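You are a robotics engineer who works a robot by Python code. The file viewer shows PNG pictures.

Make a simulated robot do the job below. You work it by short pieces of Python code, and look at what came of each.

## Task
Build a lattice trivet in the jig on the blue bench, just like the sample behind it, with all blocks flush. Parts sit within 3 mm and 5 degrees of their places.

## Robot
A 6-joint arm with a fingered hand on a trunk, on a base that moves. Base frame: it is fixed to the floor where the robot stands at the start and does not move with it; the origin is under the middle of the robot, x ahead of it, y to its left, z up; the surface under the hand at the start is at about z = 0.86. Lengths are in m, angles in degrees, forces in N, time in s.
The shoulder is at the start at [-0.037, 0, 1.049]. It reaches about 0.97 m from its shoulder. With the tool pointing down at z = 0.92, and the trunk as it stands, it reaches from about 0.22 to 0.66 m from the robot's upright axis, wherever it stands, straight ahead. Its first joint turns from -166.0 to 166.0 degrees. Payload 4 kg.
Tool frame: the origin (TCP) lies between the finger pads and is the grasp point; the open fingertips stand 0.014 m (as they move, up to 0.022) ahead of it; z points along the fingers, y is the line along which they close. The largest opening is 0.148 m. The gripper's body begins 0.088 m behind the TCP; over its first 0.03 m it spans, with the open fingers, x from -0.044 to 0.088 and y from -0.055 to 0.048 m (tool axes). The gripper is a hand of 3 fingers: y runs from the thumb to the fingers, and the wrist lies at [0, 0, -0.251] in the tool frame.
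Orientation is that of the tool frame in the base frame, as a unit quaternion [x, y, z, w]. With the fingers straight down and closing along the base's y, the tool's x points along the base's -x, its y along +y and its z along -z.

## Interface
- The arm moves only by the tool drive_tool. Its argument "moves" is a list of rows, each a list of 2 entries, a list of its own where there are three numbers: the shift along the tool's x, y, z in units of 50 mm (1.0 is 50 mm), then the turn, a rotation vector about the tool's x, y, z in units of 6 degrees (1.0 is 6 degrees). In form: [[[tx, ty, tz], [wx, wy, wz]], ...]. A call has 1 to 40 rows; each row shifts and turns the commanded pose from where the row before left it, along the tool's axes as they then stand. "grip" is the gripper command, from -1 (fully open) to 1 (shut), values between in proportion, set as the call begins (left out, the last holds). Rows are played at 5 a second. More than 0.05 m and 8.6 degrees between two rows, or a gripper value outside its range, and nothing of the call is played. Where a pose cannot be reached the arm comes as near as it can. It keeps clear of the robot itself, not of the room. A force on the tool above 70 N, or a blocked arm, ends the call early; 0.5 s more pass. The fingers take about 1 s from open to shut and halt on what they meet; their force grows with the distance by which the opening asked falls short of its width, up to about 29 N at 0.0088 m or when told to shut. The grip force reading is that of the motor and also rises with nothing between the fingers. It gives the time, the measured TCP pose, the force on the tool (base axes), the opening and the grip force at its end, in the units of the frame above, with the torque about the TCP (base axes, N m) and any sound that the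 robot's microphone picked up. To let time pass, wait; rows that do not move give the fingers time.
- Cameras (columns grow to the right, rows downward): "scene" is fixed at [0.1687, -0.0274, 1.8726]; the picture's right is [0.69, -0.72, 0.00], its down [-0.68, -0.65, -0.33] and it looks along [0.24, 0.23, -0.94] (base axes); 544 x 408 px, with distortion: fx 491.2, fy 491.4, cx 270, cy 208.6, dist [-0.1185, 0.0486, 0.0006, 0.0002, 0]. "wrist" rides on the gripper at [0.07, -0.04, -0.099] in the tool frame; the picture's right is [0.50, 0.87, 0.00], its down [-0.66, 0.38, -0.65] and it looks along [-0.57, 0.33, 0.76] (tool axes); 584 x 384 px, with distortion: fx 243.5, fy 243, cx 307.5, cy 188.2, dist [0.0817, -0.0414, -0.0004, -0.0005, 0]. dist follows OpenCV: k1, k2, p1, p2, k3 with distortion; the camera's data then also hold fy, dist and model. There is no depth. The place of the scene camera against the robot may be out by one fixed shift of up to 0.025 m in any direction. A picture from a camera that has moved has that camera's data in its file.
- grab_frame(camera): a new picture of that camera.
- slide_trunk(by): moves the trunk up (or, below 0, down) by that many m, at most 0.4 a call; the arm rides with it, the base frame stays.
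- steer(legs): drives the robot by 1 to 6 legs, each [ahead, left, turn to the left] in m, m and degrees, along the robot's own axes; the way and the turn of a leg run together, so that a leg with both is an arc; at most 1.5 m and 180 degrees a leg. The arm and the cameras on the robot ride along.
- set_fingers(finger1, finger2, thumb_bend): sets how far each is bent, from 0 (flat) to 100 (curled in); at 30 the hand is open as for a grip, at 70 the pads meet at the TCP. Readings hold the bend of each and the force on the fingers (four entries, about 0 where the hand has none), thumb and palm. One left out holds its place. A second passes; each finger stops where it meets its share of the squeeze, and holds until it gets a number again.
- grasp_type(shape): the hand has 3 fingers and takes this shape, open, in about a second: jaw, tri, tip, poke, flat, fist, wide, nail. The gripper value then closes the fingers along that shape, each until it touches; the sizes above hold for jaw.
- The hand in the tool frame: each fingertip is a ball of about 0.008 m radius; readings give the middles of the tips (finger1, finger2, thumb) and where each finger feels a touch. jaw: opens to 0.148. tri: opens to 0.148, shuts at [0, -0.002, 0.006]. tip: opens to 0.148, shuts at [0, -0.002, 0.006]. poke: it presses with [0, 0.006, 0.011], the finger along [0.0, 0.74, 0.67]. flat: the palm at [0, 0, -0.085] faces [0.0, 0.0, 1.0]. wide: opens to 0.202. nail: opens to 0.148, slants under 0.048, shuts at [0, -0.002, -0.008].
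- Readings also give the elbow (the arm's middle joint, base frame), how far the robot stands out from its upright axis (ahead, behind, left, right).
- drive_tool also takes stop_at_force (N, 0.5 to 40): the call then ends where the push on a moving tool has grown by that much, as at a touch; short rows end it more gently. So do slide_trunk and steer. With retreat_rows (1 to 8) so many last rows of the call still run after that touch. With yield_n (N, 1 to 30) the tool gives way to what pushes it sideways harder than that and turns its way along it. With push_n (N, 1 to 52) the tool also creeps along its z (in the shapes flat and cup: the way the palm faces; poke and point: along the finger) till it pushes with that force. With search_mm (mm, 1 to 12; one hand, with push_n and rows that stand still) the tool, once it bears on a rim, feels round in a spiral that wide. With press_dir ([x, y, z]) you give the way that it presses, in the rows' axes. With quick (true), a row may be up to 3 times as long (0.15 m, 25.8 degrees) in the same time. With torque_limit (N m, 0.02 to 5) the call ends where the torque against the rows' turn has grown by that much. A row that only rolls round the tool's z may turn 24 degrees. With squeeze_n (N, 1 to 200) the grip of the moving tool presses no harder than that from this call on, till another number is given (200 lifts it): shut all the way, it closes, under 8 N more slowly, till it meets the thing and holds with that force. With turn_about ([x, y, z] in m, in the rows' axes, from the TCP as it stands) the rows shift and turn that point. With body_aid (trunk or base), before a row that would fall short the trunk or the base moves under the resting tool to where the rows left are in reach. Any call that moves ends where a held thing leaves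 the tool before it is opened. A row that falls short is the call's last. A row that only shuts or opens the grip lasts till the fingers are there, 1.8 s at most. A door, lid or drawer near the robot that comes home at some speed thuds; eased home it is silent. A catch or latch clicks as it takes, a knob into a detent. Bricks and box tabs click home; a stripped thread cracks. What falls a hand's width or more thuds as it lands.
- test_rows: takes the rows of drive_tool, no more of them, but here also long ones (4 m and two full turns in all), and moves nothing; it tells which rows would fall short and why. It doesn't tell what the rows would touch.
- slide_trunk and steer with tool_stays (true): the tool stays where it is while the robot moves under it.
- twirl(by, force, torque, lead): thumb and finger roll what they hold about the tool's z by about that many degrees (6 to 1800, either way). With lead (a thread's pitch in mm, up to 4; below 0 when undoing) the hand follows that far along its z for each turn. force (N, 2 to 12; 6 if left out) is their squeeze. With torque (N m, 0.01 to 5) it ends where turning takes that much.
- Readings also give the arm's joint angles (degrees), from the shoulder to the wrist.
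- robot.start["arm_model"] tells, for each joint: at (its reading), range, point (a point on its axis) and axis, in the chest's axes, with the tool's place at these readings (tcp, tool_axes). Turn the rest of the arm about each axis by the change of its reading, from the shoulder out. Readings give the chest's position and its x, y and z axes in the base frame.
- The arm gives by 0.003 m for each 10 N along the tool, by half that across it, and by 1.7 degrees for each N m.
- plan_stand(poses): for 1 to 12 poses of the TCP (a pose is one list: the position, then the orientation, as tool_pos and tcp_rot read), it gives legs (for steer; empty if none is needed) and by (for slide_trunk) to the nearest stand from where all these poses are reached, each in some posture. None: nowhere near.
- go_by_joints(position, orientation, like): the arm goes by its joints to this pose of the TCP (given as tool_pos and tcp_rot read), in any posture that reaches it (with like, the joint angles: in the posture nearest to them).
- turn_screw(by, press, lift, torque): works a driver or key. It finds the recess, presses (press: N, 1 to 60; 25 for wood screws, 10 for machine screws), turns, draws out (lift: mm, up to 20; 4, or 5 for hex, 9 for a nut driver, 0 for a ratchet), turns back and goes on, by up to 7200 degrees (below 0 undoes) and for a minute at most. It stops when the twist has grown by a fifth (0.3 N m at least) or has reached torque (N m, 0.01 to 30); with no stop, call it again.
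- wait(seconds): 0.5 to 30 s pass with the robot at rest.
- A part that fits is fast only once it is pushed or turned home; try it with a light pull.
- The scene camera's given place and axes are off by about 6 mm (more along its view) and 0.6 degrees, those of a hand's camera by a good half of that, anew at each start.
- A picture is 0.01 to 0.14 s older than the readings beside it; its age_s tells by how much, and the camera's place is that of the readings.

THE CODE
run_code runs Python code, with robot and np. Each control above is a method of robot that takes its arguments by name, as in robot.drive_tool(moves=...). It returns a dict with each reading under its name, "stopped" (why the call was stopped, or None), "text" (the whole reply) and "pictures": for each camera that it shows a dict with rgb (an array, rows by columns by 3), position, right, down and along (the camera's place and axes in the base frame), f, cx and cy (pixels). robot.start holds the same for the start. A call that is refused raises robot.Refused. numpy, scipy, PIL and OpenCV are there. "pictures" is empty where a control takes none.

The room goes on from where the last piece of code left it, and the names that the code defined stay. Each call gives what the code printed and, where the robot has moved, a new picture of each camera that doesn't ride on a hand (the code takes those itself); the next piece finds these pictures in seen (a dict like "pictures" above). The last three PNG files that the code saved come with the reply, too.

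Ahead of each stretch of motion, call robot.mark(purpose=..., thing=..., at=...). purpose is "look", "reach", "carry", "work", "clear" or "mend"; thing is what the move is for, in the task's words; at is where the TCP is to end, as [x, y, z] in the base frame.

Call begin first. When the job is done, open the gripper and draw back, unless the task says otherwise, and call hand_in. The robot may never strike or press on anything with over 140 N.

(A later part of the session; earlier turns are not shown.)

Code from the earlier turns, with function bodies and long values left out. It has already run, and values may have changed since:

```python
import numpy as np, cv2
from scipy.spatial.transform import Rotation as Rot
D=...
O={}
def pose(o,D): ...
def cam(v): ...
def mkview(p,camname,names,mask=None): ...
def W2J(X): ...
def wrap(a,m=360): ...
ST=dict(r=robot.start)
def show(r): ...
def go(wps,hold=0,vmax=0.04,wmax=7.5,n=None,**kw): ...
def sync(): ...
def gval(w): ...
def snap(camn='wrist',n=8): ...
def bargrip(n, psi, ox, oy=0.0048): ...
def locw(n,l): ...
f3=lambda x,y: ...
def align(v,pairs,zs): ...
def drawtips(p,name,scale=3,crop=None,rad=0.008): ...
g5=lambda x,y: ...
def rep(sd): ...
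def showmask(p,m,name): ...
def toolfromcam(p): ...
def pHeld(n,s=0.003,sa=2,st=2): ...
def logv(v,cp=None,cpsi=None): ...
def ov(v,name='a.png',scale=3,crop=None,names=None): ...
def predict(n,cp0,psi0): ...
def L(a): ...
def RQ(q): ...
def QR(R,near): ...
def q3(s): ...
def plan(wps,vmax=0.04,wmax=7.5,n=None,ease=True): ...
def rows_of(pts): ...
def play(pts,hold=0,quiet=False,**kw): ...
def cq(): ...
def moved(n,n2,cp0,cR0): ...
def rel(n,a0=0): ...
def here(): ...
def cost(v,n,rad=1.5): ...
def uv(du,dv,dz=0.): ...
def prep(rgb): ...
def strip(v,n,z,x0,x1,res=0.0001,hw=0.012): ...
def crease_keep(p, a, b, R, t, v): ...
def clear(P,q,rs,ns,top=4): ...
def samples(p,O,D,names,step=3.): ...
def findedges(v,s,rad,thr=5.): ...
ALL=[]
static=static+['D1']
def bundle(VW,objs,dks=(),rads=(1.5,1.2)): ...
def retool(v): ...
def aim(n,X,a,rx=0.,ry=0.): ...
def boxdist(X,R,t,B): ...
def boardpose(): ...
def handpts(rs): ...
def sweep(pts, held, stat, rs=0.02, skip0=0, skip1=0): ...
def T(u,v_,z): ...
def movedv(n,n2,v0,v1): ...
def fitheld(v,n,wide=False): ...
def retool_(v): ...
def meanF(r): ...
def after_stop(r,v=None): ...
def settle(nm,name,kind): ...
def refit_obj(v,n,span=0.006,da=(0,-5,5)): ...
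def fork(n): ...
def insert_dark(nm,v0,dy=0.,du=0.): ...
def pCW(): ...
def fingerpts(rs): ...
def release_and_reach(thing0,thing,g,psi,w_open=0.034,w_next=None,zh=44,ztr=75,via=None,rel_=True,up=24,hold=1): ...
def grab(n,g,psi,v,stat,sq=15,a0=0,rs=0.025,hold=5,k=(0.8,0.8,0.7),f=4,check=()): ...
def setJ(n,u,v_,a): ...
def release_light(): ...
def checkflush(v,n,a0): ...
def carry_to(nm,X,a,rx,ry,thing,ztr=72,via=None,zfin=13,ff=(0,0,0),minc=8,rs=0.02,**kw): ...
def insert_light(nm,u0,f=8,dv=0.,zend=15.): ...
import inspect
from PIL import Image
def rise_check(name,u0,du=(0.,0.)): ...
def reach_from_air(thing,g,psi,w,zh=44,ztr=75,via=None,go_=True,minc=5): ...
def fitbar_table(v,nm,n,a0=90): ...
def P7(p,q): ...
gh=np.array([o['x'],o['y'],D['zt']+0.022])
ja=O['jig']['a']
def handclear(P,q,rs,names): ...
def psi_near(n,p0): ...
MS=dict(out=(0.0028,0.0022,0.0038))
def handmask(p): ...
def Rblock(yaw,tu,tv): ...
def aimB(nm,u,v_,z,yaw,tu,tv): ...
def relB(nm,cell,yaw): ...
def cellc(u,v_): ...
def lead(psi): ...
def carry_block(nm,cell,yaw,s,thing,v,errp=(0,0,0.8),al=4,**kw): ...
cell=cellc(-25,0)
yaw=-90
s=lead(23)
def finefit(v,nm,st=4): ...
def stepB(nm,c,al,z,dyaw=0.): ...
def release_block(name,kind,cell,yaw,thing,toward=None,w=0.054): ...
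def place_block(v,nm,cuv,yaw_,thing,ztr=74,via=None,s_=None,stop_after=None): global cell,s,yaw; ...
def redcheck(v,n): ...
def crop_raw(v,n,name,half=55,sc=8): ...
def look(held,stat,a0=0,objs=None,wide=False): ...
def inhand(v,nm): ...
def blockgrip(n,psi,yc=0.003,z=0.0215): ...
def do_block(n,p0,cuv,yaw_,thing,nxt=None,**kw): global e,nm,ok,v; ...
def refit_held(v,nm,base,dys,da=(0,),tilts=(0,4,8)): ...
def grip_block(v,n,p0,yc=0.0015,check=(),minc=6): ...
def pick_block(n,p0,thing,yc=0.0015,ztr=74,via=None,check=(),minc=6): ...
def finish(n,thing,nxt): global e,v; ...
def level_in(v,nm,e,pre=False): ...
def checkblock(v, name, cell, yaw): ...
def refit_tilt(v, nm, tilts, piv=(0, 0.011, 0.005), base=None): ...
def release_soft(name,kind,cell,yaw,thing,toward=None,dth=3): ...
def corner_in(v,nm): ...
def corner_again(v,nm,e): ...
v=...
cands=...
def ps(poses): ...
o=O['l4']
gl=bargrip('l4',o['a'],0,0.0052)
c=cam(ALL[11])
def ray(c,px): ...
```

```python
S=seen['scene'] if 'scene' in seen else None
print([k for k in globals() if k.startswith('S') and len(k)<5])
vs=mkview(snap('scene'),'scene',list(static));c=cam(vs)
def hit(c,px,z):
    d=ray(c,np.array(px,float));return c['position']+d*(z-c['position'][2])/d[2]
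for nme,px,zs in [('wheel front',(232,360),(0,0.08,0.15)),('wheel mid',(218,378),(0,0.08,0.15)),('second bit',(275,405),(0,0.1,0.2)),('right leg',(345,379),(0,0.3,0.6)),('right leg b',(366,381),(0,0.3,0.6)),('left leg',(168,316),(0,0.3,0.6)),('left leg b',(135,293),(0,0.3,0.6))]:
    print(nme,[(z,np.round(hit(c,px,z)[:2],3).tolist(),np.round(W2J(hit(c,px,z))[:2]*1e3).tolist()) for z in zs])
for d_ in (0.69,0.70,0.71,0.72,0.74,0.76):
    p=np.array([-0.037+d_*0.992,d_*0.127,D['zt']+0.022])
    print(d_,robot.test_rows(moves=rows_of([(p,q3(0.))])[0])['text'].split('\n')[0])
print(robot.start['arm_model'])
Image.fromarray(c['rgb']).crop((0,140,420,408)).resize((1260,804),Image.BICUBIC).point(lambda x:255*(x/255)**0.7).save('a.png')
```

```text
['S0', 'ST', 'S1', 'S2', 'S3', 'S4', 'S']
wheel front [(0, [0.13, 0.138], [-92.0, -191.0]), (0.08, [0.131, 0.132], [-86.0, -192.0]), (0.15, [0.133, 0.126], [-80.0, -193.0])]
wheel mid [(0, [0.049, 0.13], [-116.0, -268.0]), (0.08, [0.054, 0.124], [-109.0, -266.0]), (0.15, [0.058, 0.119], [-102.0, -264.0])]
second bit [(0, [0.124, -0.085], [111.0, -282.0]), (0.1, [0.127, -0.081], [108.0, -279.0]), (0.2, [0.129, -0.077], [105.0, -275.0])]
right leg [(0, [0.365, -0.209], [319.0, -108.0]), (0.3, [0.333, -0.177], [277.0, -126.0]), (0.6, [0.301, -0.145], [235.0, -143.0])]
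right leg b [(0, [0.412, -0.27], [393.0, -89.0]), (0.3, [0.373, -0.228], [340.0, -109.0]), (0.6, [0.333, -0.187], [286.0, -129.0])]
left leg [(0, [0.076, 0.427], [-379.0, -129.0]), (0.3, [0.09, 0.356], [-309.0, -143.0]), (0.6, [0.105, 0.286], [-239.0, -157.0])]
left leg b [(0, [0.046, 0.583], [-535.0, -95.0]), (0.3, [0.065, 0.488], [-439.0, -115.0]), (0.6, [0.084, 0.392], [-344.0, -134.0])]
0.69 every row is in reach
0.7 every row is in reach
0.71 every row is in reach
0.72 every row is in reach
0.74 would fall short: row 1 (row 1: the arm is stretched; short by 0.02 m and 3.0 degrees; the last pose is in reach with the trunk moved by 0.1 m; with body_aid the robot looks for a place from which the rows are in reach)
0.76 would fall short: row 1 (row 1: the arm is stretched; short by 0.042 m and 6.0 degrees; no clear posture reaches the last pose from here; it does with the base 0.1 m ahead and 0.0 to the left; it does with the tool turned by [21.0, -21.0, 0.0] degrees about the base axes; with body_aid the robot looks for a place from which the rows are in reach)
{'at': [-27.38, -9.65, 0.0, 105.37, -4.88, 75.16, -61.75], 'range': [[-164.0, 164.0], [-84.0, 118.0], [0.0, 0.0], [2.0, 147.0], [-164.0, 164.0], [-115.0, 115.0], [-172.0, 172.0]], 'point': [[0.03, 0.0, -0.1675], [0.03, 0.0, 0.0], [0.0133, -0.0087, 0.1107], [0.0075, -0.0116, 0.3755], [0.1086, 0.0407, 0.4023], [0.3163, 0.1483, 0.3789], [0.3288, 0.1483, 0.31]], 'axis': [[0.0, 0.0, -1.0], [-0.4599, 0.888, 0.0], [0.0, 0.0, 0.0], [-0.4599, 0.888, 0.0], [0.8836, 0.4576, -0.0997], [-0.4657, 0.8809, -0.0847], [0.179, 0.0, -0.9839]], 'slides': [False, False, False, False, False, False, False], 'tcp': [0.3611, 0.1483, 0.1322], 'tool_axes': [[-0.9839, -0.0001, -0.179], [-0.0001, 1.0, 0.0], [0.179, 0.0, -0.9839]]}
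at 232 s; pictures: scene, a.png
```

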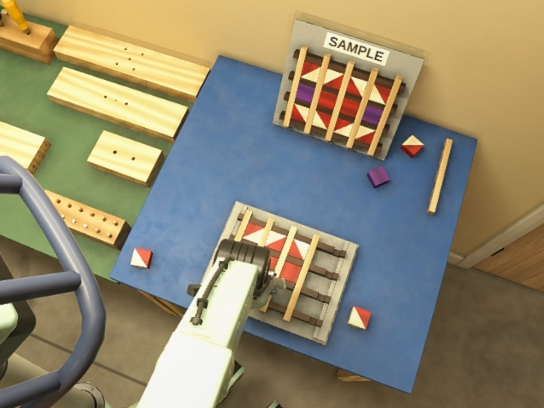

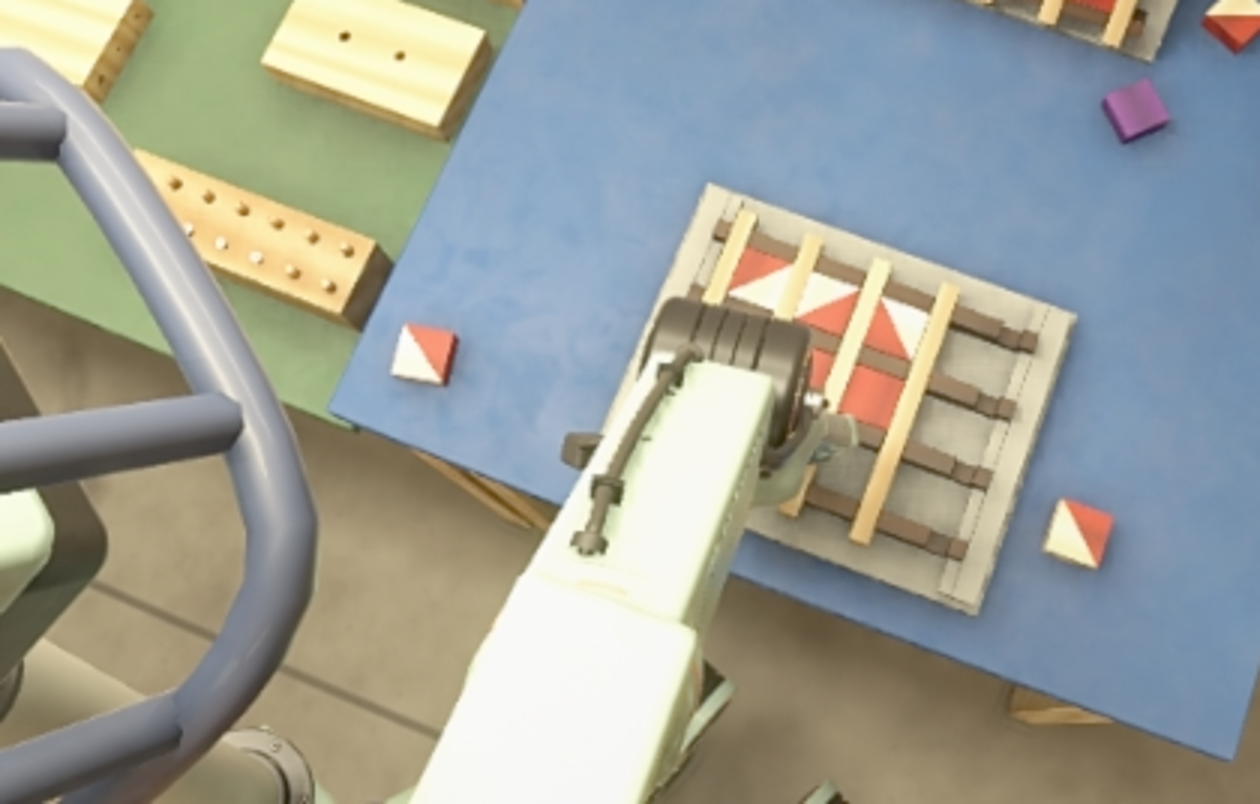

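```python
def place_block(v,nm,cuv,yaw_,thing,ztr=74,via=None,s_=None,errp=(-0.5,-0.5,0.)):
    global cell,yaw,s
    cell=cellc(*cuv);yaw=yaw_
    psi_end=ST['cpsi']+wrap(ja+yaw-O[nm]['a']);s=lead(psi_end) if s_ is None else np.array(s_);print(cell,s,psi_end)
    r=carry_block(nm,cell,yaw,s,thing,v,ztr=ztr,minc=4,via=via,errp=errp)
    if not r: return v,nm,False
    v,nm=look(nm,static,a0=yaw);finefit(v,nm);e=relB(nm,cell,yaw)
    if cost(v,nm,1.2)>0.25 or abs(e[3])>4 or np.abs(e[:2]+1.5*s).max()>3.5 or abs(e[2]-38.5)>4 or np.abs(e[4:]-4*s).max()>4:
        print('HALT hover');return v,nm,False
    return corner_in(v,nm)
print(do_block('h5',-56,(25,-50),90,'red-and-white block',nxt='l4'))
```

```text
9 [(14.2, 'h5', 8), (19.4, 'B_h2', 0), (19.7, 'L3', 0), (19.9, 'L1', 0)]
NOT MOVED would fall short: row 7, 8, 9 (row 7: the arm would meet the robot's body; short by 0.034 m and 1.0 degrees; another posture of the arm reaches the last pose; with body_aid the robot looks for a place from which the rows are in reach)
fingertips at the last pose, as now bent (base frame): [[0.157, 0.384, 0.878], [0.191, 0.335, 0.878], [0.152, 0.345, 0.878]]
False
at 232 s; pictures: scene
```

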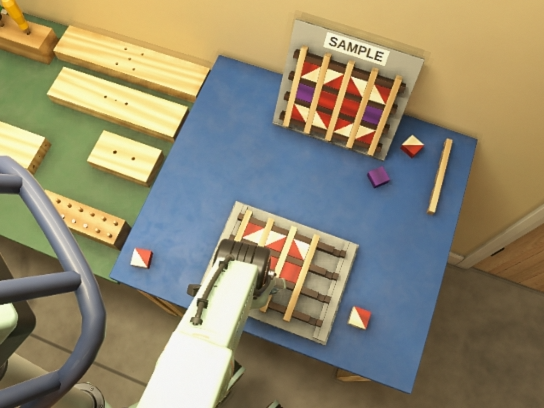

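```python
n='h5'
def tr(pts): 
    t=robot.test_rows(moves=rows_of(pts)[0])['text'].split('\n')[0];return t[:150]
for p0 in(-56,34):
    psi=psi_near(n,p0);g=blockgrip(n,psi,0.0015);u1=W2J(g)*1e3
    for z in(21.5,36,44,56):
        print(round(psi),z,tr([(T(-200,-30,66),q3(psi)),(T(u1[0],u1[1],z),q3(psi))]))
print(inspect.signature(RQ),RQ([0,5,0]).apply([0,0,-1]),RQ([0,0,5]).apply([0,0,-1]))
```

```text
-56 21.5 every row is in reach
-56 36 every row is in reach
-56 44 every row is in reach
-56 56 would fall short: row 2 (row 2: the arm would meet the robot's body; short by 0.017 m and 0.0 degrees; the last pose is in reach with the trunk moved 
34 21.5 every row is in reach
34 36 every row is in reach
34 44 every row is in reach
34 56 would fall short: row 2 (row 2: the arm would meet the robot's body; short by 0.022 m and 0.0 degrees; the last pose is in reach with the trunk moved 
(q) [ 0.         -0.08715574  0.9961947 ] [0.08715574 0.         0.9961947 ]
at 232 s; pictures: scene
```

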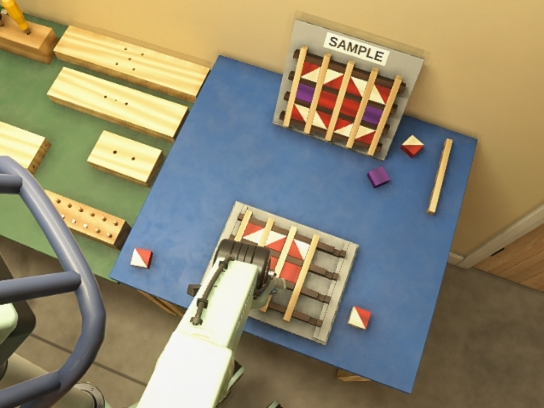

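```python
n='h5';psi=psi_near(n,-56);g=blockgrip(n,psi,0.0015);u1=W2J(g)*1e3;q=cq();qn=q3(psi)
wps=[(T(-70,-68,64),q+(qn-q)*0.2),(T(-160,-62,60),q+(qn-q)*0.6),(T(-220,-64,47),q+(qn-q)*0.9),(T(-258,-73,42.5),qn),(T(u1[0],u1[1],41),qn)]
pts=plan(wps,wmax=8.3);sw_=sweep(pts,None,static,rs=0.035);t_=tr(pts+[(g,qn)]);print(len(pts),sw_,t_)
if 'every row' in t_ and sw_[0][0]>6:
    robot.mark(purpose='reach',thing='red-and-white block',at=L(g));MS['on']=False
    r=play(pts,hold=1,grip=gval(0.054))
    v,_=look(None,static,objs=[n]);vtr=v
    Image.fromarray(cam(v)['rgb']).resize((1168,768),Image.BICUBIC).save('b.png')
    if not r['stopped']:
        v,nm=grip_block(v,n,-56)
        ov(v,'a.png',4,crop=(210,60,410,240))
```

```text
9 [(8.3, 'h5', 7), (16.8, 'L2', 3), (17.4, 'D3', 4), (17.7, 'B_h2', 3)] every row is in reach
t 234.6 stop None p [0.1576 0.3508 0.9037] uvz [-277.5  -82.6   41.8] psi -56.72 tilt [ 0.26 -0.01] F [0.9, -1.3, 0.4] M [0.01, 0.02, -0.03] w 0.055 ff 0.0
   err mm [-1.15  0.49  0.83] deg [-0.01 -0.26 -0.64] j [-63.7, 12.8, 0.0, 122.4, -14.4, 41.0, 41.0] tips [[30.1, 16.8, 6.0], [-29.9, 17.5, 6.1], [0.2, -34.7, 5.9]] fF [0.0, 0.1, 0.1, 0.0, 0.1, 0.0]
n 899 med|r| 0.241 inl 0.86
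 vis-cmd uvz mm [-2.75  0.57  1.49] deg [ 0.14 -0.2  -0.61]
h5 uvz -276.79 -80.27 0.00 yaw 11.04 rx 0 ry 0
hand clear [(95.3, 'jig'), (107.9, 'D3'), (109.6, 'D4')]
colour at +,+ [159.  54.  34.]  at -,- [222. 193. 122.] OK
clear [(4.4, 'h5', 1), (95.3, 'jig', 1), (107.9, 'D3', 1)]
t 235.9 stop None p [0.1597 0.3488 0.8824] uvz [-274.8  -81.4   20.5] psi -56.72 tilt [0.21 0.15] F [0.4, -0.1, 0.1] M [0.01, 0.01, 0.01] w 0.055 ff 0.2
   err mm [0.6  0.22 0.5 ] deg [ 0.15 -0.21 -0.6 ] j [-62.9, 14.9, 0.0, 123.5, -15.3, 37.7, 41.4] tips [[30.1, 16.8, 6.0], [-29.9, 17.5, 6.1], [0.2, -34.7, 5.9]] fF [0.0, 0.0, 0.0, 0.1, 0.0, 0.1]
t 237.8 stop None p [0.1597 0.3487 0.8825] uvz [-274.7  -81.5   20.6] psi -56.72 tilt [0.21 0.15] F [0.0, -0.1, 0.7] M [0.01, 0.0, 0.02] w 0.036 ff 8.0
   err mm [0.6  0.12 0.6 ] deg [ 0.15 -0.21 -0.6 ] j [-62.9, 14.9, 0.0, 123.5, -15.3, 37.7, 41.4] tips [[23.4, 11.4, 5.2], [-23.8, 11.2, 5.1], [-0.5, -20.0, 4.1]] fF [7.3, 7.2, 0.0, 0.1, 2.2, 0.1]
['mean force: [0.05, -0.06, 0.05]', 'touch: [[0.0183, 0.0108, 0.0045], [-0.0189, 0.0105, 0.005], [-0.0001, -0.0146, 0.0043]]']
n 503 med|r| 0.251 inl 0.89
 vis-cmd uvz mm [-0.55  2.36  1.27] deg [ 0.18 -0.23 -0.62]
 cost 0.078 h5h_78 uvz -274.23 -75.76 0.68 yaw 10.39 rx -2.35 ry -0.07
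 in hand [-1.9  3.6 20.6]
[0.08, 0.08, 0.08, 0.08, 0.08]
cost 0.077 [-1.9  3.6 20.6]
h5h_78 uvz -274.23 -75.78 0.70 yaw 10.38 rx -2.37 ry -0.1
at 238 s; pictures: scene, b.png, a.png
```

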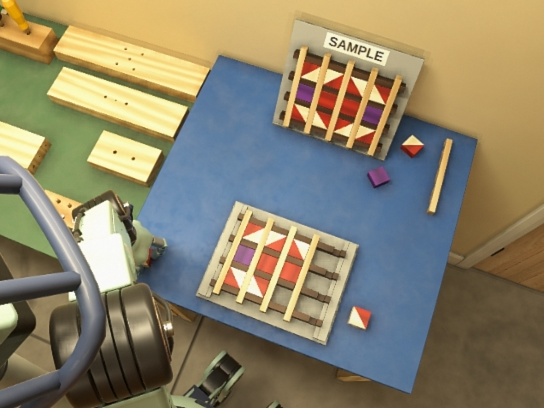

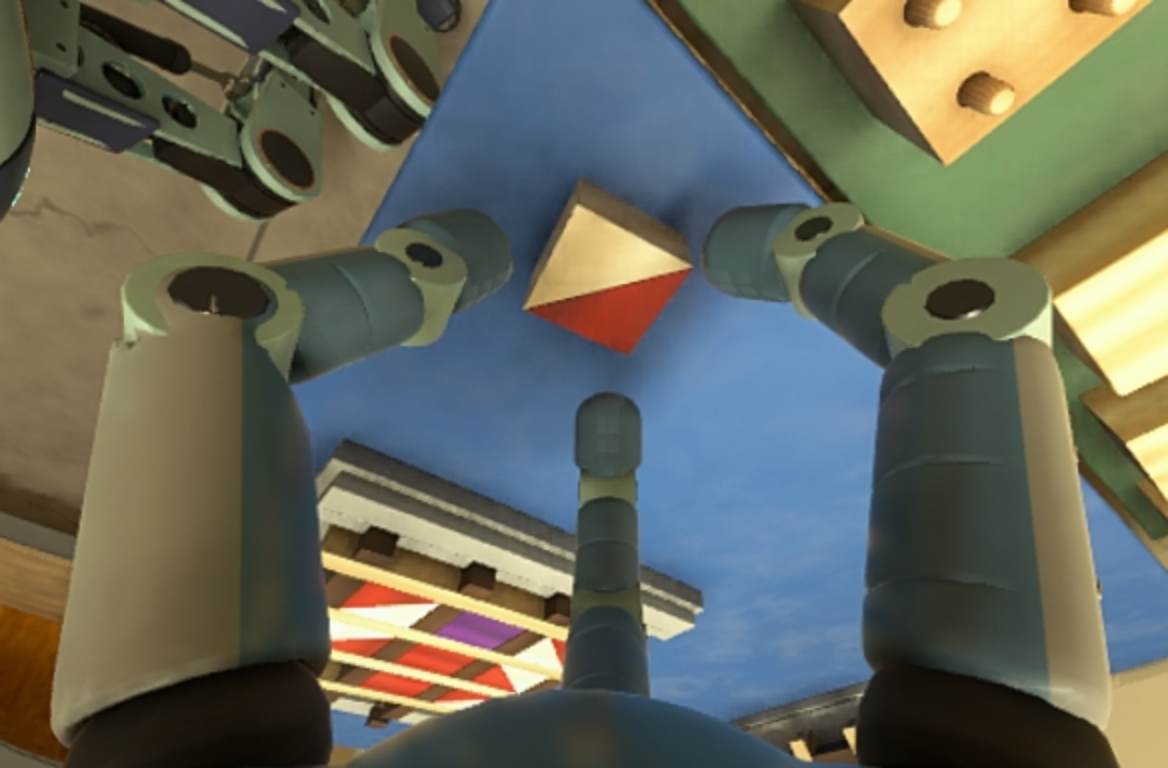

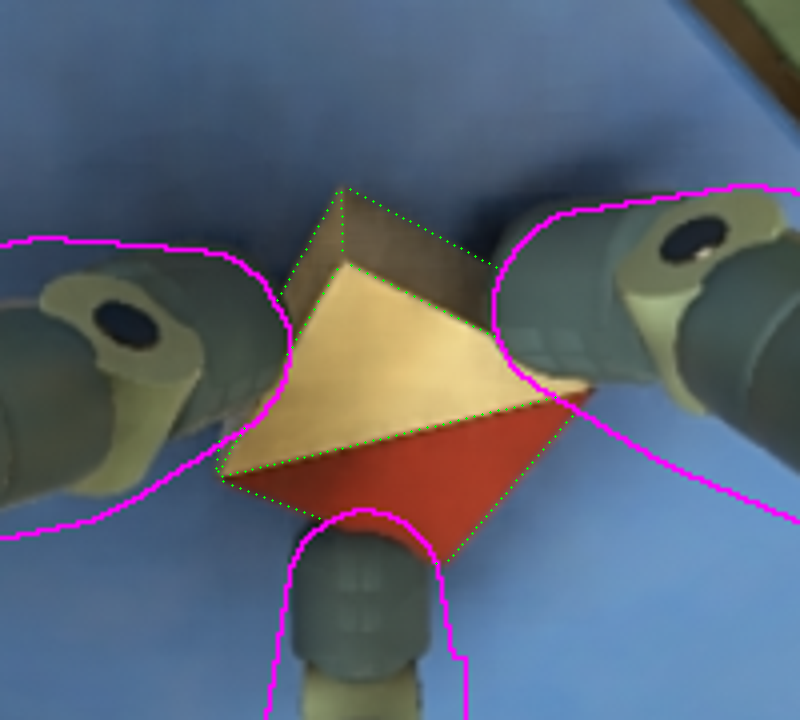

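```python
def carry_path(v,nm,cuv,yaw_,thing,mid,s_=None,errp=(-0.5,-0.5,0.),ztr=72):
    global cell,yaw,s
    cell=cellc(*cuv);yaw=yaw_
    psi_end=ST['cpsi']+wrap(ja+yaw-O[nm]['a']);s=lead(psi_end) if s_ is None else np.array(s_)
    ff=np.array(W2J(v['tv'])-W2J(v['cp']))*1e3-np.array(errp)
    P_,q_=aimB(nm,cell[0]-1.5*s[0],cell[1]-1.5*s[1],38.5,yaw,4*s[0],4*s[1]);P_=P_+uv(*ff)*1e-3
    q=cq();u1=W2J(P_)*1e3;e_=u1[:2]-np.array(mid[-1][:2]);e_/=np.linalg.norm(e_)
    wps=[(T(a,b,c),q+(q_-q)*f) for a,b,c,f in mid]+[(T(*(u1[:2]-e_*25),max(ztr-2,u1[2]+12)),q+(q_-q)*0.92),(T(*(u1[:2]-e_*2),u1[2]+6),q_),(P_,q_)]
    pts=plan(wps,wmax=8.3);sw_=sweep(pts,nm,static,rs=0.028,skip0=1,skip1=1);t_=tr(pts);print(cell,s,np.round(q_,1),len(pts),sw_,t_)
    if sw_[0][0]<6 or 'every row' not in t_: print('NOT MOVED');return v,nm,False
    robot.mark(purpose='carry',thing=thing,at=L(P_-[0,0,0.013]))
    r=play(pts,hold=1)
    v,nm=look(nm,static,a0=yaw);finefit(v,nm);e=relB(nm,cell,yaw)
    if cost(v,nm,1.2)>0.25 or abs(e[3])>4 or np.abs(e[:2]+1.5*s).max()>3.5 or abs(e[2]-38.5)>4 or np.abs(e[4:]-4*s).max()>4:
        print('HALT hover');return v,nm,False
    return corner_in(v,nm)
u0=W2J(ST['cp'])*1e3
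v,nm,ok=carry_path(v,nm,(25,-50),90,'red-and-white block',[(u0[0]+3,u0[1]+1,36,0),(-235,-68,47,0.1),(-165,-55,69,0.35)])
ov(v,'a.png',4,crop=(210,60,410,240))
```

```text
(np.float64(25.200000000000003), np.float64(-50.02648333272239)) [ 1. -1.] [23.6  7.4 -1.1] 13 [(14.9, 'D4', 11), (16.4, 'D3', 11), (16.4, 'L3', 11), (16.7, 'L4', 11)] every row is in reach
t 241.0 stop None p [0.3084 0.0779 0.9183] uvz [ 32.6 -49.6  56.4] psi 23.23 tilt [1.28 7.49] F [0.8, -0.4, 1.0] M [-0.01, -0.03, 0.0] w 0.0362 ff 8.4
   err mm [-0.56 -1.02 -1.7 ] deg [ 0.14 -0.09 -0.59] j [-8.4, -1.0, 0.0, 132.1, 9.7, 36.8, -112.5] tips [[23.4, 11.4, 5.2], [-23.8, 11.2, 5.1], [-0.5, -20.0, 4.1]] fF [7.0, 6.7, 0.0, 0.0, 2.9, 0.0]
n 1513 med|r| 0.307 inl 0.76
 vis-cmd uvz mm [-0.62 -0.65 -2.31] deg [ 0.16 -0.32 -0.6 ]
 cost 0.099 h5h_79 uvz 25.18 -45.59 35.35 yaw 0.17 rx 3.42 ry -3.54
 in hand [-2.2  3.7 21.2]
cost 0.099 h5h_79 du 0.00 dv 4.43 z 35.36 yaw 0.26 tu 3.39 tv -3.51
t 242.3 stop None p [0.3056 0.0772 0.9164] uvz [ 32.1 -52.4  54.5] psi 23.44 tilt [1.67 8.39] F [0.9, -0.6, -0.8] M [0.03, -0.03, -0.01] w 0.036 ff 7.5
   err mm [ 1.13  1.02 -0.14] deg [ 0.29 -0.3  -0.22] j [-7.3, -1.5, 0.0, 133.2, 11.8, 36.0, -115.4] tips [[23.4, 11.4, 5.2], [-23.5, 12.1, 4.6], [-0.5, -20.0, 4.1]] fF [7.7, 7.3, 0.1, 0.0, 2.2, 0.1]
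n 1516 med|r| 0.304 inl 0.8
 vis-cmd uvz mm [-0.09 -0.08 -0.96] deg [ 0.34 -0.41 -0.39]
 cost 0.108 h5h_80 uvz 25.92 -49.97 33.30 yaw 0.48 rx 3.83 ry -4.66
 in hand [-2.2  4.  21.3]
cost 0.108 h5h_80 du 0.73 dv 0.05 z 33.32 yaw 0.64 tu 3.86 tv -4.61
corner z 30.67 Fz -0.8
HALT corner
at 242 s; pictures: scene, a.png
```

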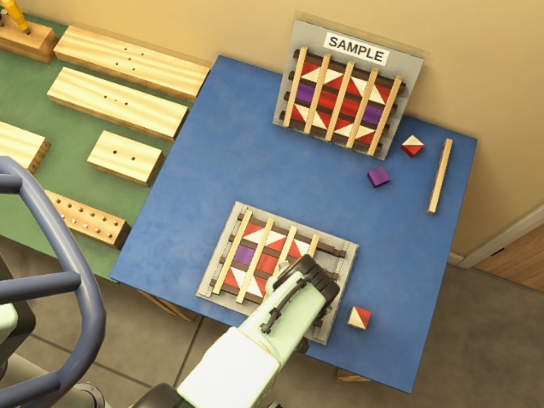

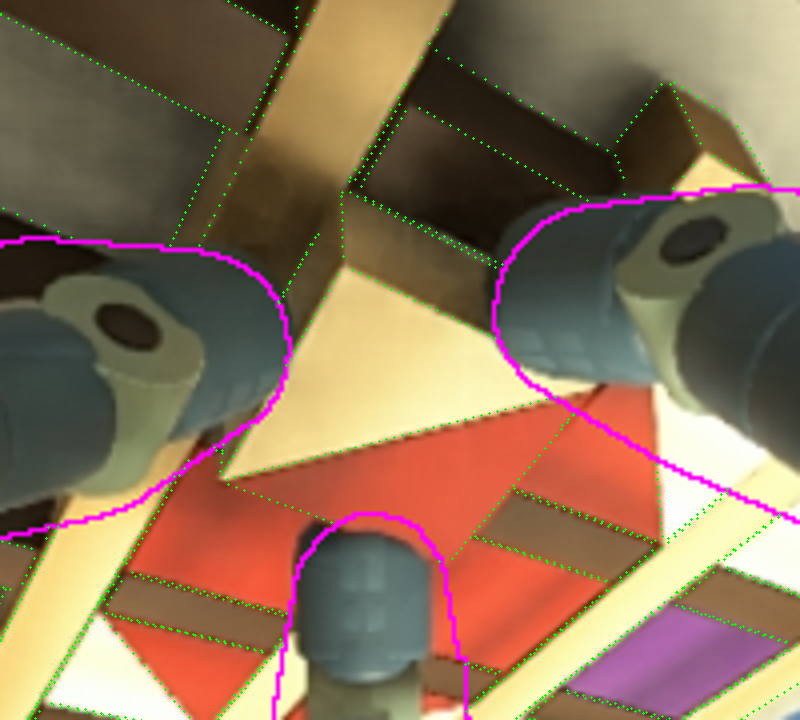

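```python
def level_in2(v,nm,e):
    ze=max(25.0,31.6-(inhand(v,nm)[2]-14.0));zs=np.linspace(30.2,ze,4);print('zend',round(ze,1))
    pts=[stepB(nm,0.05,4,32.1),stepB(nm,0.4,3.2,zs[0]),stepB(nm,0.35,2.2,zs[1]),stepB(nm,0.25,1.2,zs[2]),stepB(nm,0.15,0.4,zs[3])]
    r=play(pts,hold=1,stop_at_force=4)
    v,nm=look(nm,static,a0=yaw);finefit(v,nm);e=relB(nm,cell,yaw)
    ok=cost(v,nm,1.2)<0.2 and e[2]+np.abs(e[4:]).sum()*0.313<29.6 and np.abs(e[4:]).max()<3.5 and np.abs(e[:2]).max()<1.6
    if not ok: print('HALT level')
    return v,nm,ok
e=relB(nm,cell,yaw)
v,nm,ok=level_in2(v,nm,e)
ov(v,'a.png',4,crop=(210,60,410,240))
if ok: print(finish('h5','red-and-white block','l4'))
```

```text
h5h_80 du 0.73 dv 0.05 z 33.32 yaw 0.64 tu 3.86 tv -4.61
zend 25.0
t 243.6 stop stopped in row 4: the force on the tool changed by as much as was asked; the commanded pose now lies on the row's line, as far along as the tool got p [0.3047 0.0763 0.9131] uvz [ 32.6 -53.6  51.2] psi 22.56 tilt [0.21 6.58] F [2.2, 1.2, 1.4] M [0.02, -0.04, 0.0] w 0.0361 ff 7.7
   err mm [-0.25 -2.16  4.28] deg [ 3.27 -1.37 -0.24] j [-8.6, -0.4, 0.0, 132.2, 8.2, 37.1, -110.2] tips [[22.2, 12.6, 5.7], [-24.9, 13.0, 6.4], [-0.6, -19.1, 2.8]] fF [6.9, 8.9, 0.1, 0.0, 1.4, 0.0]
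clock: 243.6
tool_pos: [0.3047, 0.0763, 0.9131]
tcp_rot: [-0.194, 0.979, 0.056, 0.013]
wrist_force: [2.2, 1.2, 1.4]
moment: [0.02, -0.04, 0.0]
gripper_width: 0.0361
finger_force: 7.7
shape: jaw
bend: [61.0, 60.0, 62.0]
finger forces: [6.9, 8.9, 0.1, 0.0, 1.4, 0.0]
fingertips: [[0.0222, 0.0126, 0.0057], [-0.0249, 0.013, 0.0064], [-0.0006, -0.0191, 0.0028]]
touch: [[0.0167, 0.0124, 0.0046], [-0.0194, 0.0122, 0.006], [0.0003, -0.0134, 0.0043]]
joint angles: [-8.6, -0.4, 0.0, 132.2, 8.2, 37.1, -110.2]
elbow: [0.0641, 0.0074, 1.41]
joints allow a turn about the tool's z of: [280.0, -60.0]
trunk travel left (down, up): [-0.2, 0.117]
robot x, y, heading: [0.0004, 0.0035, -0.1]
stands out: [0.355, 0.309, 0.344, 0.26]
chest position: [-0.0673, 0.0007, 1.0547]
chest axes: [[0.9838, 0.0, -0.179], [0.0, 1.0, -0.0002], [0.179, 0.0002, 0.9838]]
stopped in row 4: the force on the tool changed by as much as was asked; the commanded pose now lies on the row's line, as far along as the tool got
n 1586 med|r| 0.333 inl 0.76
 vis-cmd uvz mm [ 1.19 -1.36  3.89] deg [ 3.15 -1.48 -0.49]
 cost 0.095 h5h_81 uvz 25.58 -49.93 30.60 yaw 0.01 rx 0.39 ry -1.78
 in hand [-2.9  4.3 20.9]
cost 0.093 h5h_81 du 0.43 dv -0.02 z 30.69 yaw 0.04 tu 0.33 tv -1.64
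HALT level
at 244 s; pictures: scene, a.png
```

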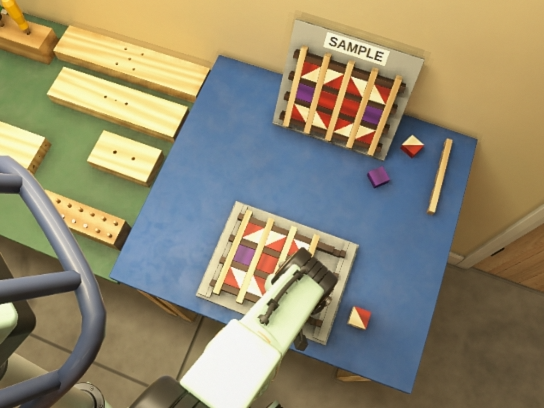

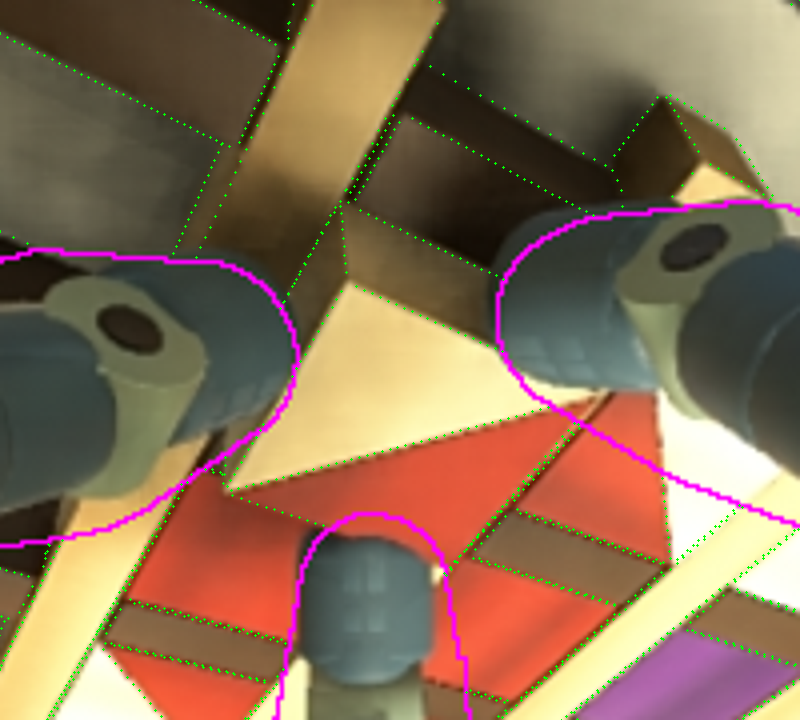

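```python
def resync(r=None,off=(0.28,-0.3,-0.3),dp=(0,0,0)):
    r=r or ST['r'];Rm=Rot.from_quat(r['tcp_rot'])
    ST['cR']=Rot.from_rotvec(-np.radians(off))*Rm;ST['cp']=np.array(r['tool_pos'])-np.array(dp)
    ST['cpsi']=float(QR(ST['cR'],ST['cpsi'])[0])
print(cq());resync();print(cq())
v['cp']=ST['cp'].copy();v['cR']=ST['cR']
pts=[aimB(nm,cell[0]+du_,cell[1]+dv_,z_,yaw,tu_,tv_) for du_,dv_,z_,tu_,tv_ in((-0.1,0.6,30.9,0.6,-1.6),(-0.1,0.6,29.4,0.6,-1.2),(-0.1,0.55,27.4,0.5,-0.8),(-0.1,0.5,25.4,0.4,-0.4))]
r=play(pts,hold=1,stop_at_force=4)
if r['stopped']: resync()
v,nm=look(nm,static,a0=yaw);finefit(v,nm);e=relB(nm,cell,yaw)
ov(v,'a.png',5,crop=(210,60,410,240))
```

```text
[22.57958761  3.31827907  1.16776756]
[22.70041985  6.31020698  0.11842534]
t 244.8 stop None p [0.3042 0.0769 0.907 ] uvz [ 31.9 -53.9  45.1] psi 22.22 tilt [-0.94  5.41] F [-0.3, 3.1, 1.7] M [0.01, -0.02, 0.03] w 0.0357 ff 8.2
   err mm [-1.19 -0.24 -0.88] deg [-0.48 -0.3  -0.44] j [-9.5, 0.9, 0.0, 131.4, 6.3, 37.7, -107.8] tips [[22.2, 12.6, 5.7], [-24.9, 13.0, 6.4], [-0.6, -19.1, 2.8]] fF [6.3, 7.3, 0.0, 0.0, 1.4, 0.1]
n 1617 med|r| 0.355 inl 0.71
 vis-cmd uvz mm [-1.16 -0.88  0.36] deg [-0.56 -0.43 -0.59]
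 cost 0.272 h5h_82 uvz 25.24 -50.27 27.22 yaw 0.42 rx -3.73 ry 0.78
 in hand [-2.8  4.  19.7]
cost 0.184 h5h_82 du 1.20 dv -0.56 z 28.45 yaw 0.05 tu -7.81 tv -0.07
at 245 s; pictures: scene, a.png
```

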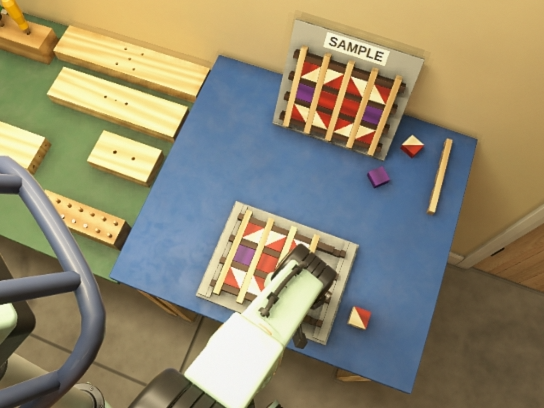

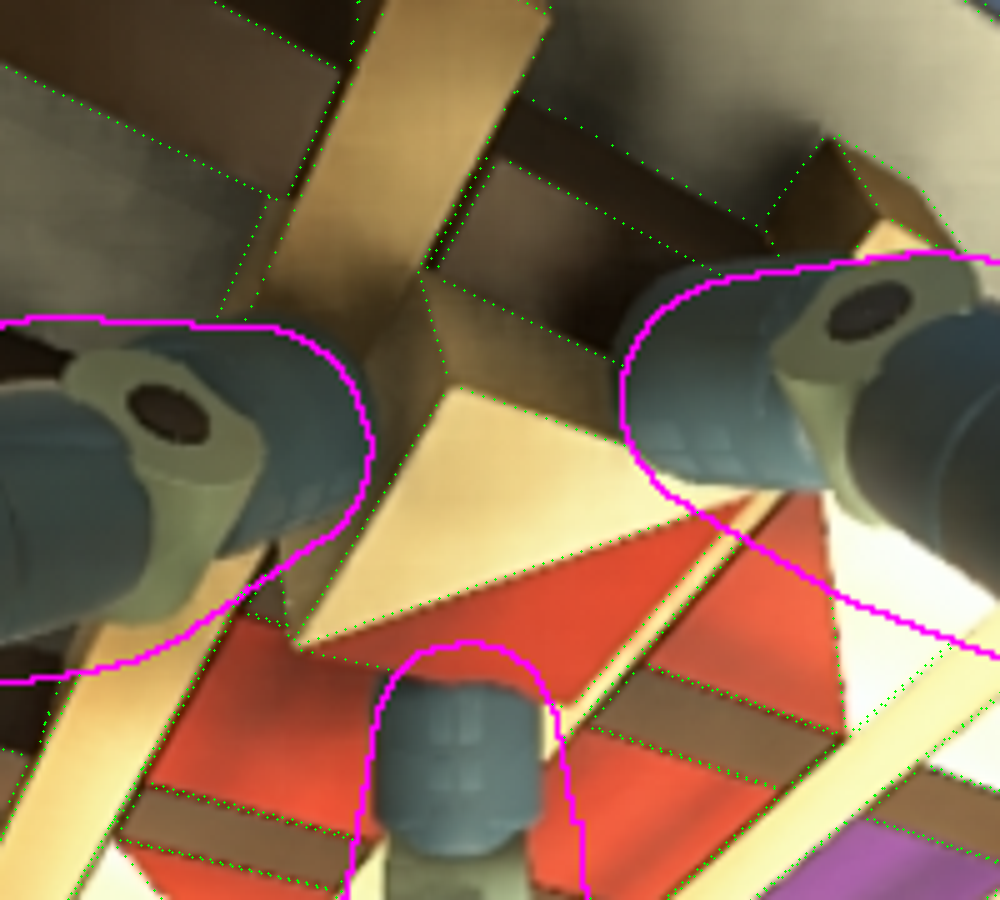

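```python
refit_tilt(v,nm,(0,2,4));e=relB(nm,cell,yaw)
def corners(nm):
    R_,t_=pose(O[nm],D);print(np.round([W2J(t_+R_@np.array([a*.01794,b*.01794,0]))*1e3-[cell[0],cell[1],0] for a in(-1,1) for b in(-1,1)],1).tolist())
corners(nm)
pts=[aimB(nm,cell[0]+du_,cell[1]+e[1]+0.3,z_,yaw,tu_,0) for du_,z_,tu_ in((e[0]-1.4,e[2]+0.4,e[4]+0.5),(-1.0,e[2]+0.3,e[4]*0.65),(-1.2,28.2,-3.0),(-1.3,27.6,-2.0))]
robot.mark(purpose='mend',thing='red-and-white block',at=L(pts[-1][0]))
r=play(pts,hold=1,stop_at_force=7)
if r['stopped']: resync()
v,nm=look(nm,static,a0=yaw);refit_tilt(v,nm,(0,-3,3));e=relB(nm,cell,yaw);corners(nm)
ov(v,'a.png',5,crop=(210,60,410,240));print([l for l in r['text'].split('\n') if 'touch' in l or 'force' in l])
```

```text
[(0.05, 0), (0.05, 2), (0.05, 2), (0.05, 0), (0.05, 4), (0.05, 4)]
cost 0.049 [-2.6  2.9 18.4]
h5h_82 du 1.20 dv -0.44 z 28.35 yaw 0.07 tu -8.75 tv -0.36
[[19.0, -18.4, 31.0], [-16.5, -18.4, 25.5], [18.9, 17.5, 31.2], [-16.6, 17.5, 25.7]]
t 246.1 stop None p [0.3044 0.0759 0.9088] uvz [ 32.9 -54.1  46.9] psi 22.35 tilt [-3.78 11.56] F [0.8, -0.2, 3.2] M [-0.1, -0.02, 0.03] w 0.036 ff 8.1
   err mm [-1.18 -1.81  2.46] deg [-0.37 -0.37 -0.21] j [-4.3, 2.7, 0.0, 129.8, 17.1, 41.5, -121.2] tips [[22.3, 10.8, 4.8], [-24.9, 13.0, 6.4], [-0.6, -18.3, 3.9]] fF [6.8, 7.2, 0.0, 0.0, 6.5, 0.0]
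n 1536 med|r| 0.325 inl 0.71
 vis-cmd uvz mm [ 0.81 -1.34  2.12] deg [-0.54 -0.45 -0.47]
 cost 0.045 h5h_83 uvz 25.52 -49.94 28.30 yaw -0.32 rx -0.97 ry -0.57
 in hand [-3.3  3.  19.4]
[(0.04, 3), (0.04, 0), (0.05, 3), (0.05, 0), (0.05, 0), (0.05, 3)]
cost 0.044 [-3.5  3.1 19.6]
h5h_83 du 0.16 dv 0.31 z 28.10 yaw -0.37 tu -0.84 tv -0.77
[[18.0, -17.7, 28.1], [-17.9, -17.5, 27.6], [18.2, 18.1, 28.6], [-17.7, 18.4, 28.1]]
['wrist_force: [0.8, -0.2, 3.2]', 'finger_force: 8.1', 'finger forces: [6.8, 7.2, 0.0, 0.0, 6.5, 0.0]', 'touch: [[0.0166, 0.0116, 0.0054], [-0.02, 0.0122, 0.0049], [0.0019, -0.017, 0.0087]]']
at 246 s; pictures: scene, a.png
```

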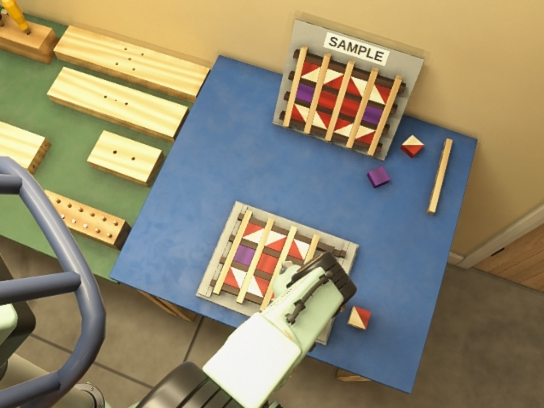

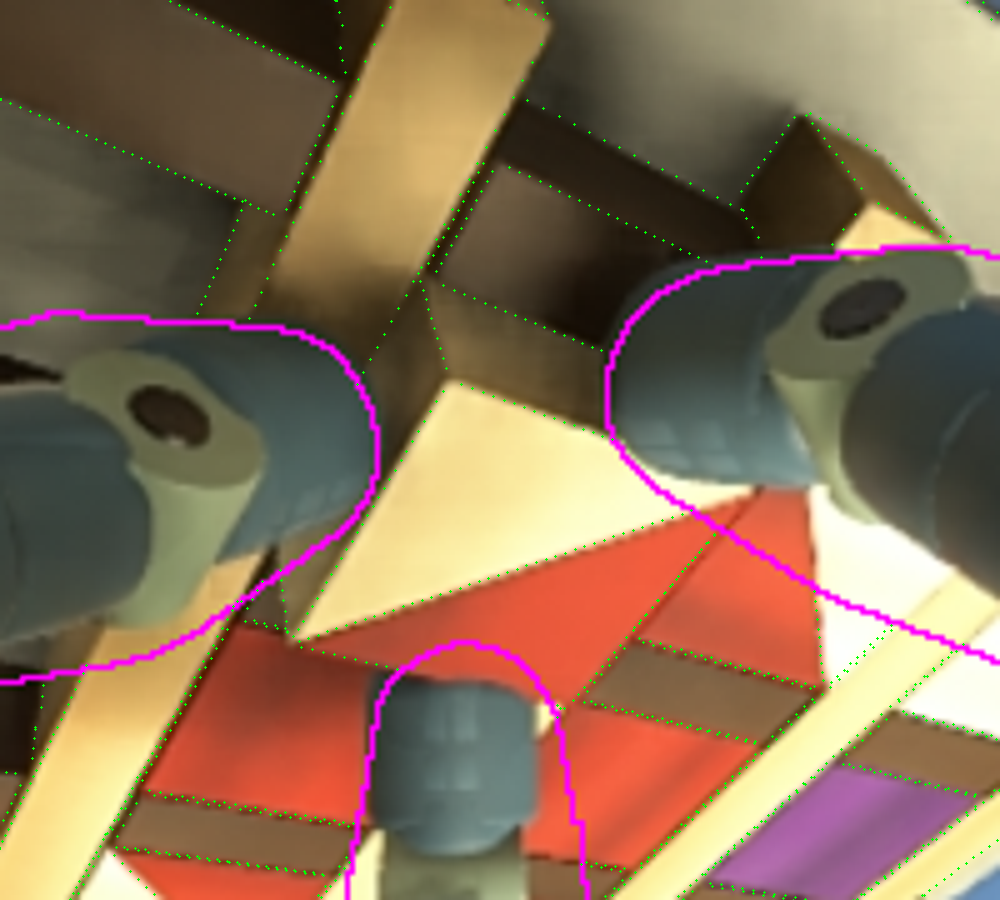

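```python
v,e=release_soft('B_h5','half',cell,yaw,'red-and-white block',toward=bargrip('l4',23,0)+[0,0,D['zt']],dth=2)
crop_raw(v,'B_h5','c.png',sc=7);redcheck(v,'B_h5');ov(v,'a.png',2)
```

```text
['wrist_force: [1.5, -1.7, 6.5]', 'mean force: [0.22, 0.01, 3.56]', 'finger_force: 2.7', 'finger forces: [0.0, 0.0, 0.0, 0.1, 6.2, 0.0]']
t 248.2 stop None p [0.307  0.0766 0.9261] uvz [ 33.2 -51.4  64.2] psi 22.17 tilt [-1.22  4.43] F [0.4, 0.1, -0.7] M [-0.01, 0.0, 0.0] w 0.0365 ff 0.2
   err mm [-2.54 -0.55 -0.24] deg [-0.38 -0.45 -0.31] j [-10.1, -0.6, 0.0, 129.3, 4.2, 41.7, -105.3] tips [[29.8, 16.2, 6.5], [-29.0, 15.7, 6.4], [0.6, -25.8, 6.4]] fF [0.0, 0.0, 0.0, 0.1, 0.1, 0.0]
n 1650 med|r| 0.325 inl 0.76
 vis-cmd uvz mm [-1.22 -2.04  0.15] deg [-0.53 -0.51 -0.49]
[0.05, 0.17, 0.18, 0.55, 0.56] tmp du -0.05 dv 0.06 z 10.86 yaw 0.01 tu 0.00 tv 0.00
colour at +,+ [236.  94.  64.]  at -,- [254. 245. 168.] OK
at 248 s; pictures: scene, c.png, a.png
```

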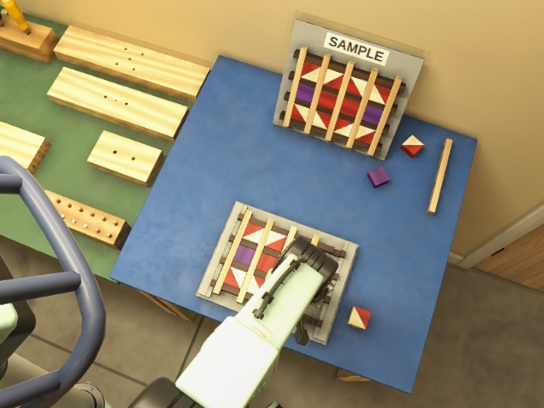

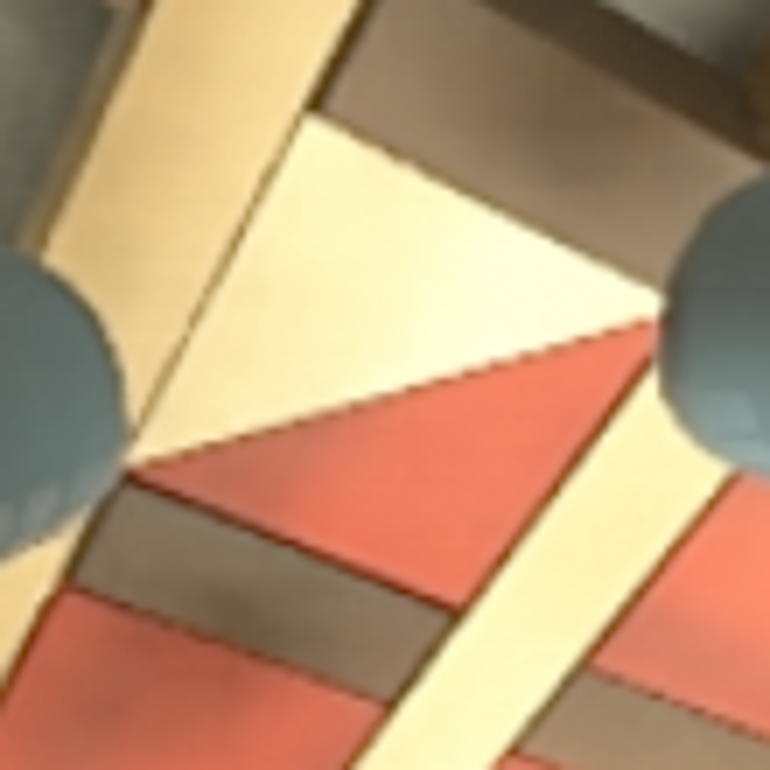

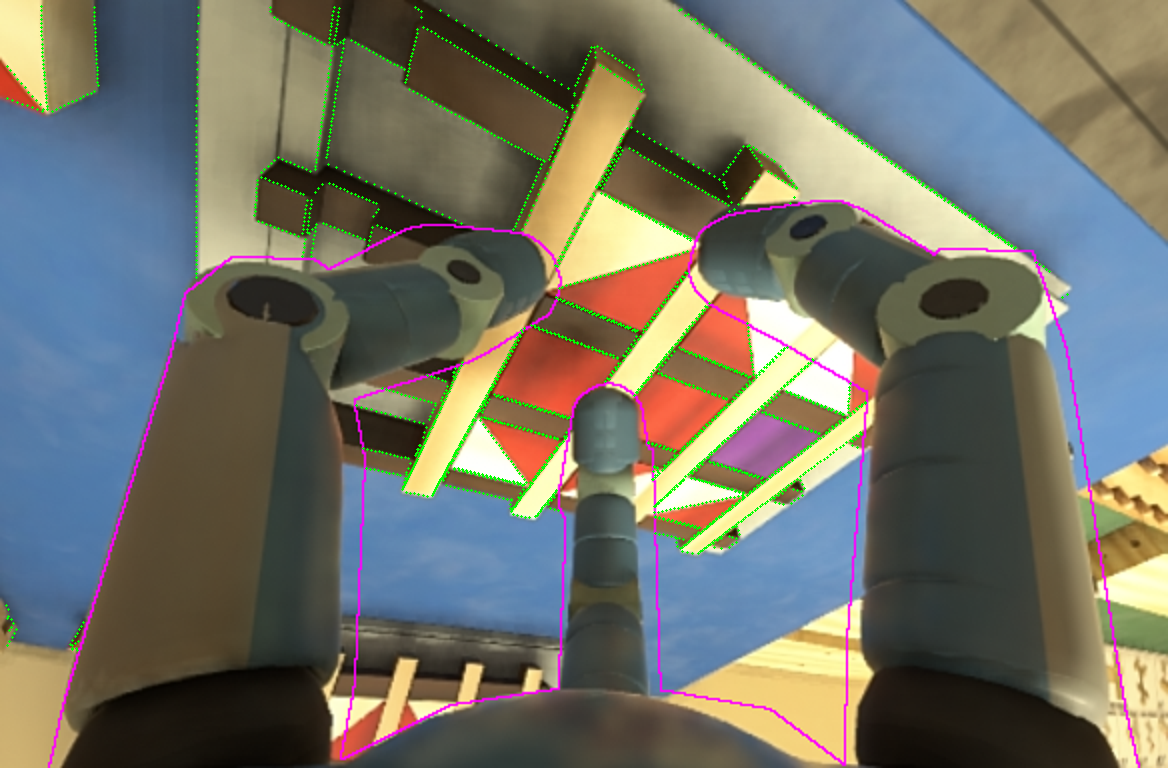

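```python
ST['cR']=Rot.from_rotvec(np.radians([-0.62,-0.15,0.05]))*ST['cR'];ST['cp']=ST['cp']+np.array([-1.5,-0.4,0])*1e-3
n='l4';psi=O[n]['a'];g=bargrip(n,psi,0,0.0052);g[2]=D['zt']+0.0205
q=cq();qn=q3(psi)
pts=plan([(T(50,-20,85),q+(qn-q)*0.4),(T(110,70,105),qn)],wmax=8.3)
print(len(pts),sweep(pts,None,static,rs=0.025),tr(pts))
robot.mark(purpose='reach',thing='light bar',at=L(g))
r0=play(pts,hold=0,grip=gval(0.034))
v0,_=look(None,static)
r1=robot.steer(legs=[[0.10,0,0]]);print(r1['text'])
```

```text
6 [(17.1, 'L4', 0), (19.8, 'D4', 0), (19.9, 'D3', 0), (20.3, 'B_h5', 0)] every row is in reach
t 249.9 stop None p [0.4492 0.0549 0.9679] uvz [108.4  71.2 106. ] psi 23.32 tilt [-0.2   0.43] F [0.1, 0.8, -0.4] M [0.0, -0.04, 0.02] w 0.0333 ff 0.0
   err mm [0.52 1.93 1.03] deg [ 0.43  0.21 -0.45] j [-6.6, 12.7, 0.0, 100.6, -0.8, 56.6, -106.4] tips [[21.9, 11.3, 5.6], [-22.5, 13.2, 5.4], [1.0, -25.3, 5.6]] fF [0.0, 0.1, 0.0, 0.0, 0.0, 0.2]
n 1376 med|r| 0.285 inl 0.72
 vis-cmd uvz mm [-0.86 -0.38  1.  ] deg [ 0.34  0.13 -0.51]
clock: 251.3
tool_pos: [0.5483, 0.0534, 0.9669]
tcp_rot: [-0.202, 0.979, 0.004, -0.001]
wrist_force: [0.1, -0.8, -0.7]
moment: [0.0, 0.0, 0.0]
gripper_width: 0.0333
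finger_force: 0.0
shape: jaw
bend: [61.0, 61.0, 61.0]
finger forces: [0.0, 0.0, 0.1, 0.0, 0.0, 0.0]
fingertips: [[0.0223, 0.012, 0.0055], [-0.0225, 0.0132, 0.0054], [0.001, -0.0253, 0.0056]]
joint angles: [-6.6, 12.7, 0.0, 100.7, -0.9, 56.4, -106.3]
elbow: [0.2424, 0.0161, 1.3785]
trunk travel left (down, up): [-0.2, 0.117]
robot x, y, heading: [0.0985, -0.0015, 0.2]
stands out: [0.5, 0.308, 0.344, 0.26]
chest position: [0.0326, 0.0003, 1.0541]
chest axes: [[0.9837, 0.0, -0.1796], [0.0, 1.0, 0.0], [0.1796, 0.0, 0.9837]]
at 251 s; pictures: scene
```

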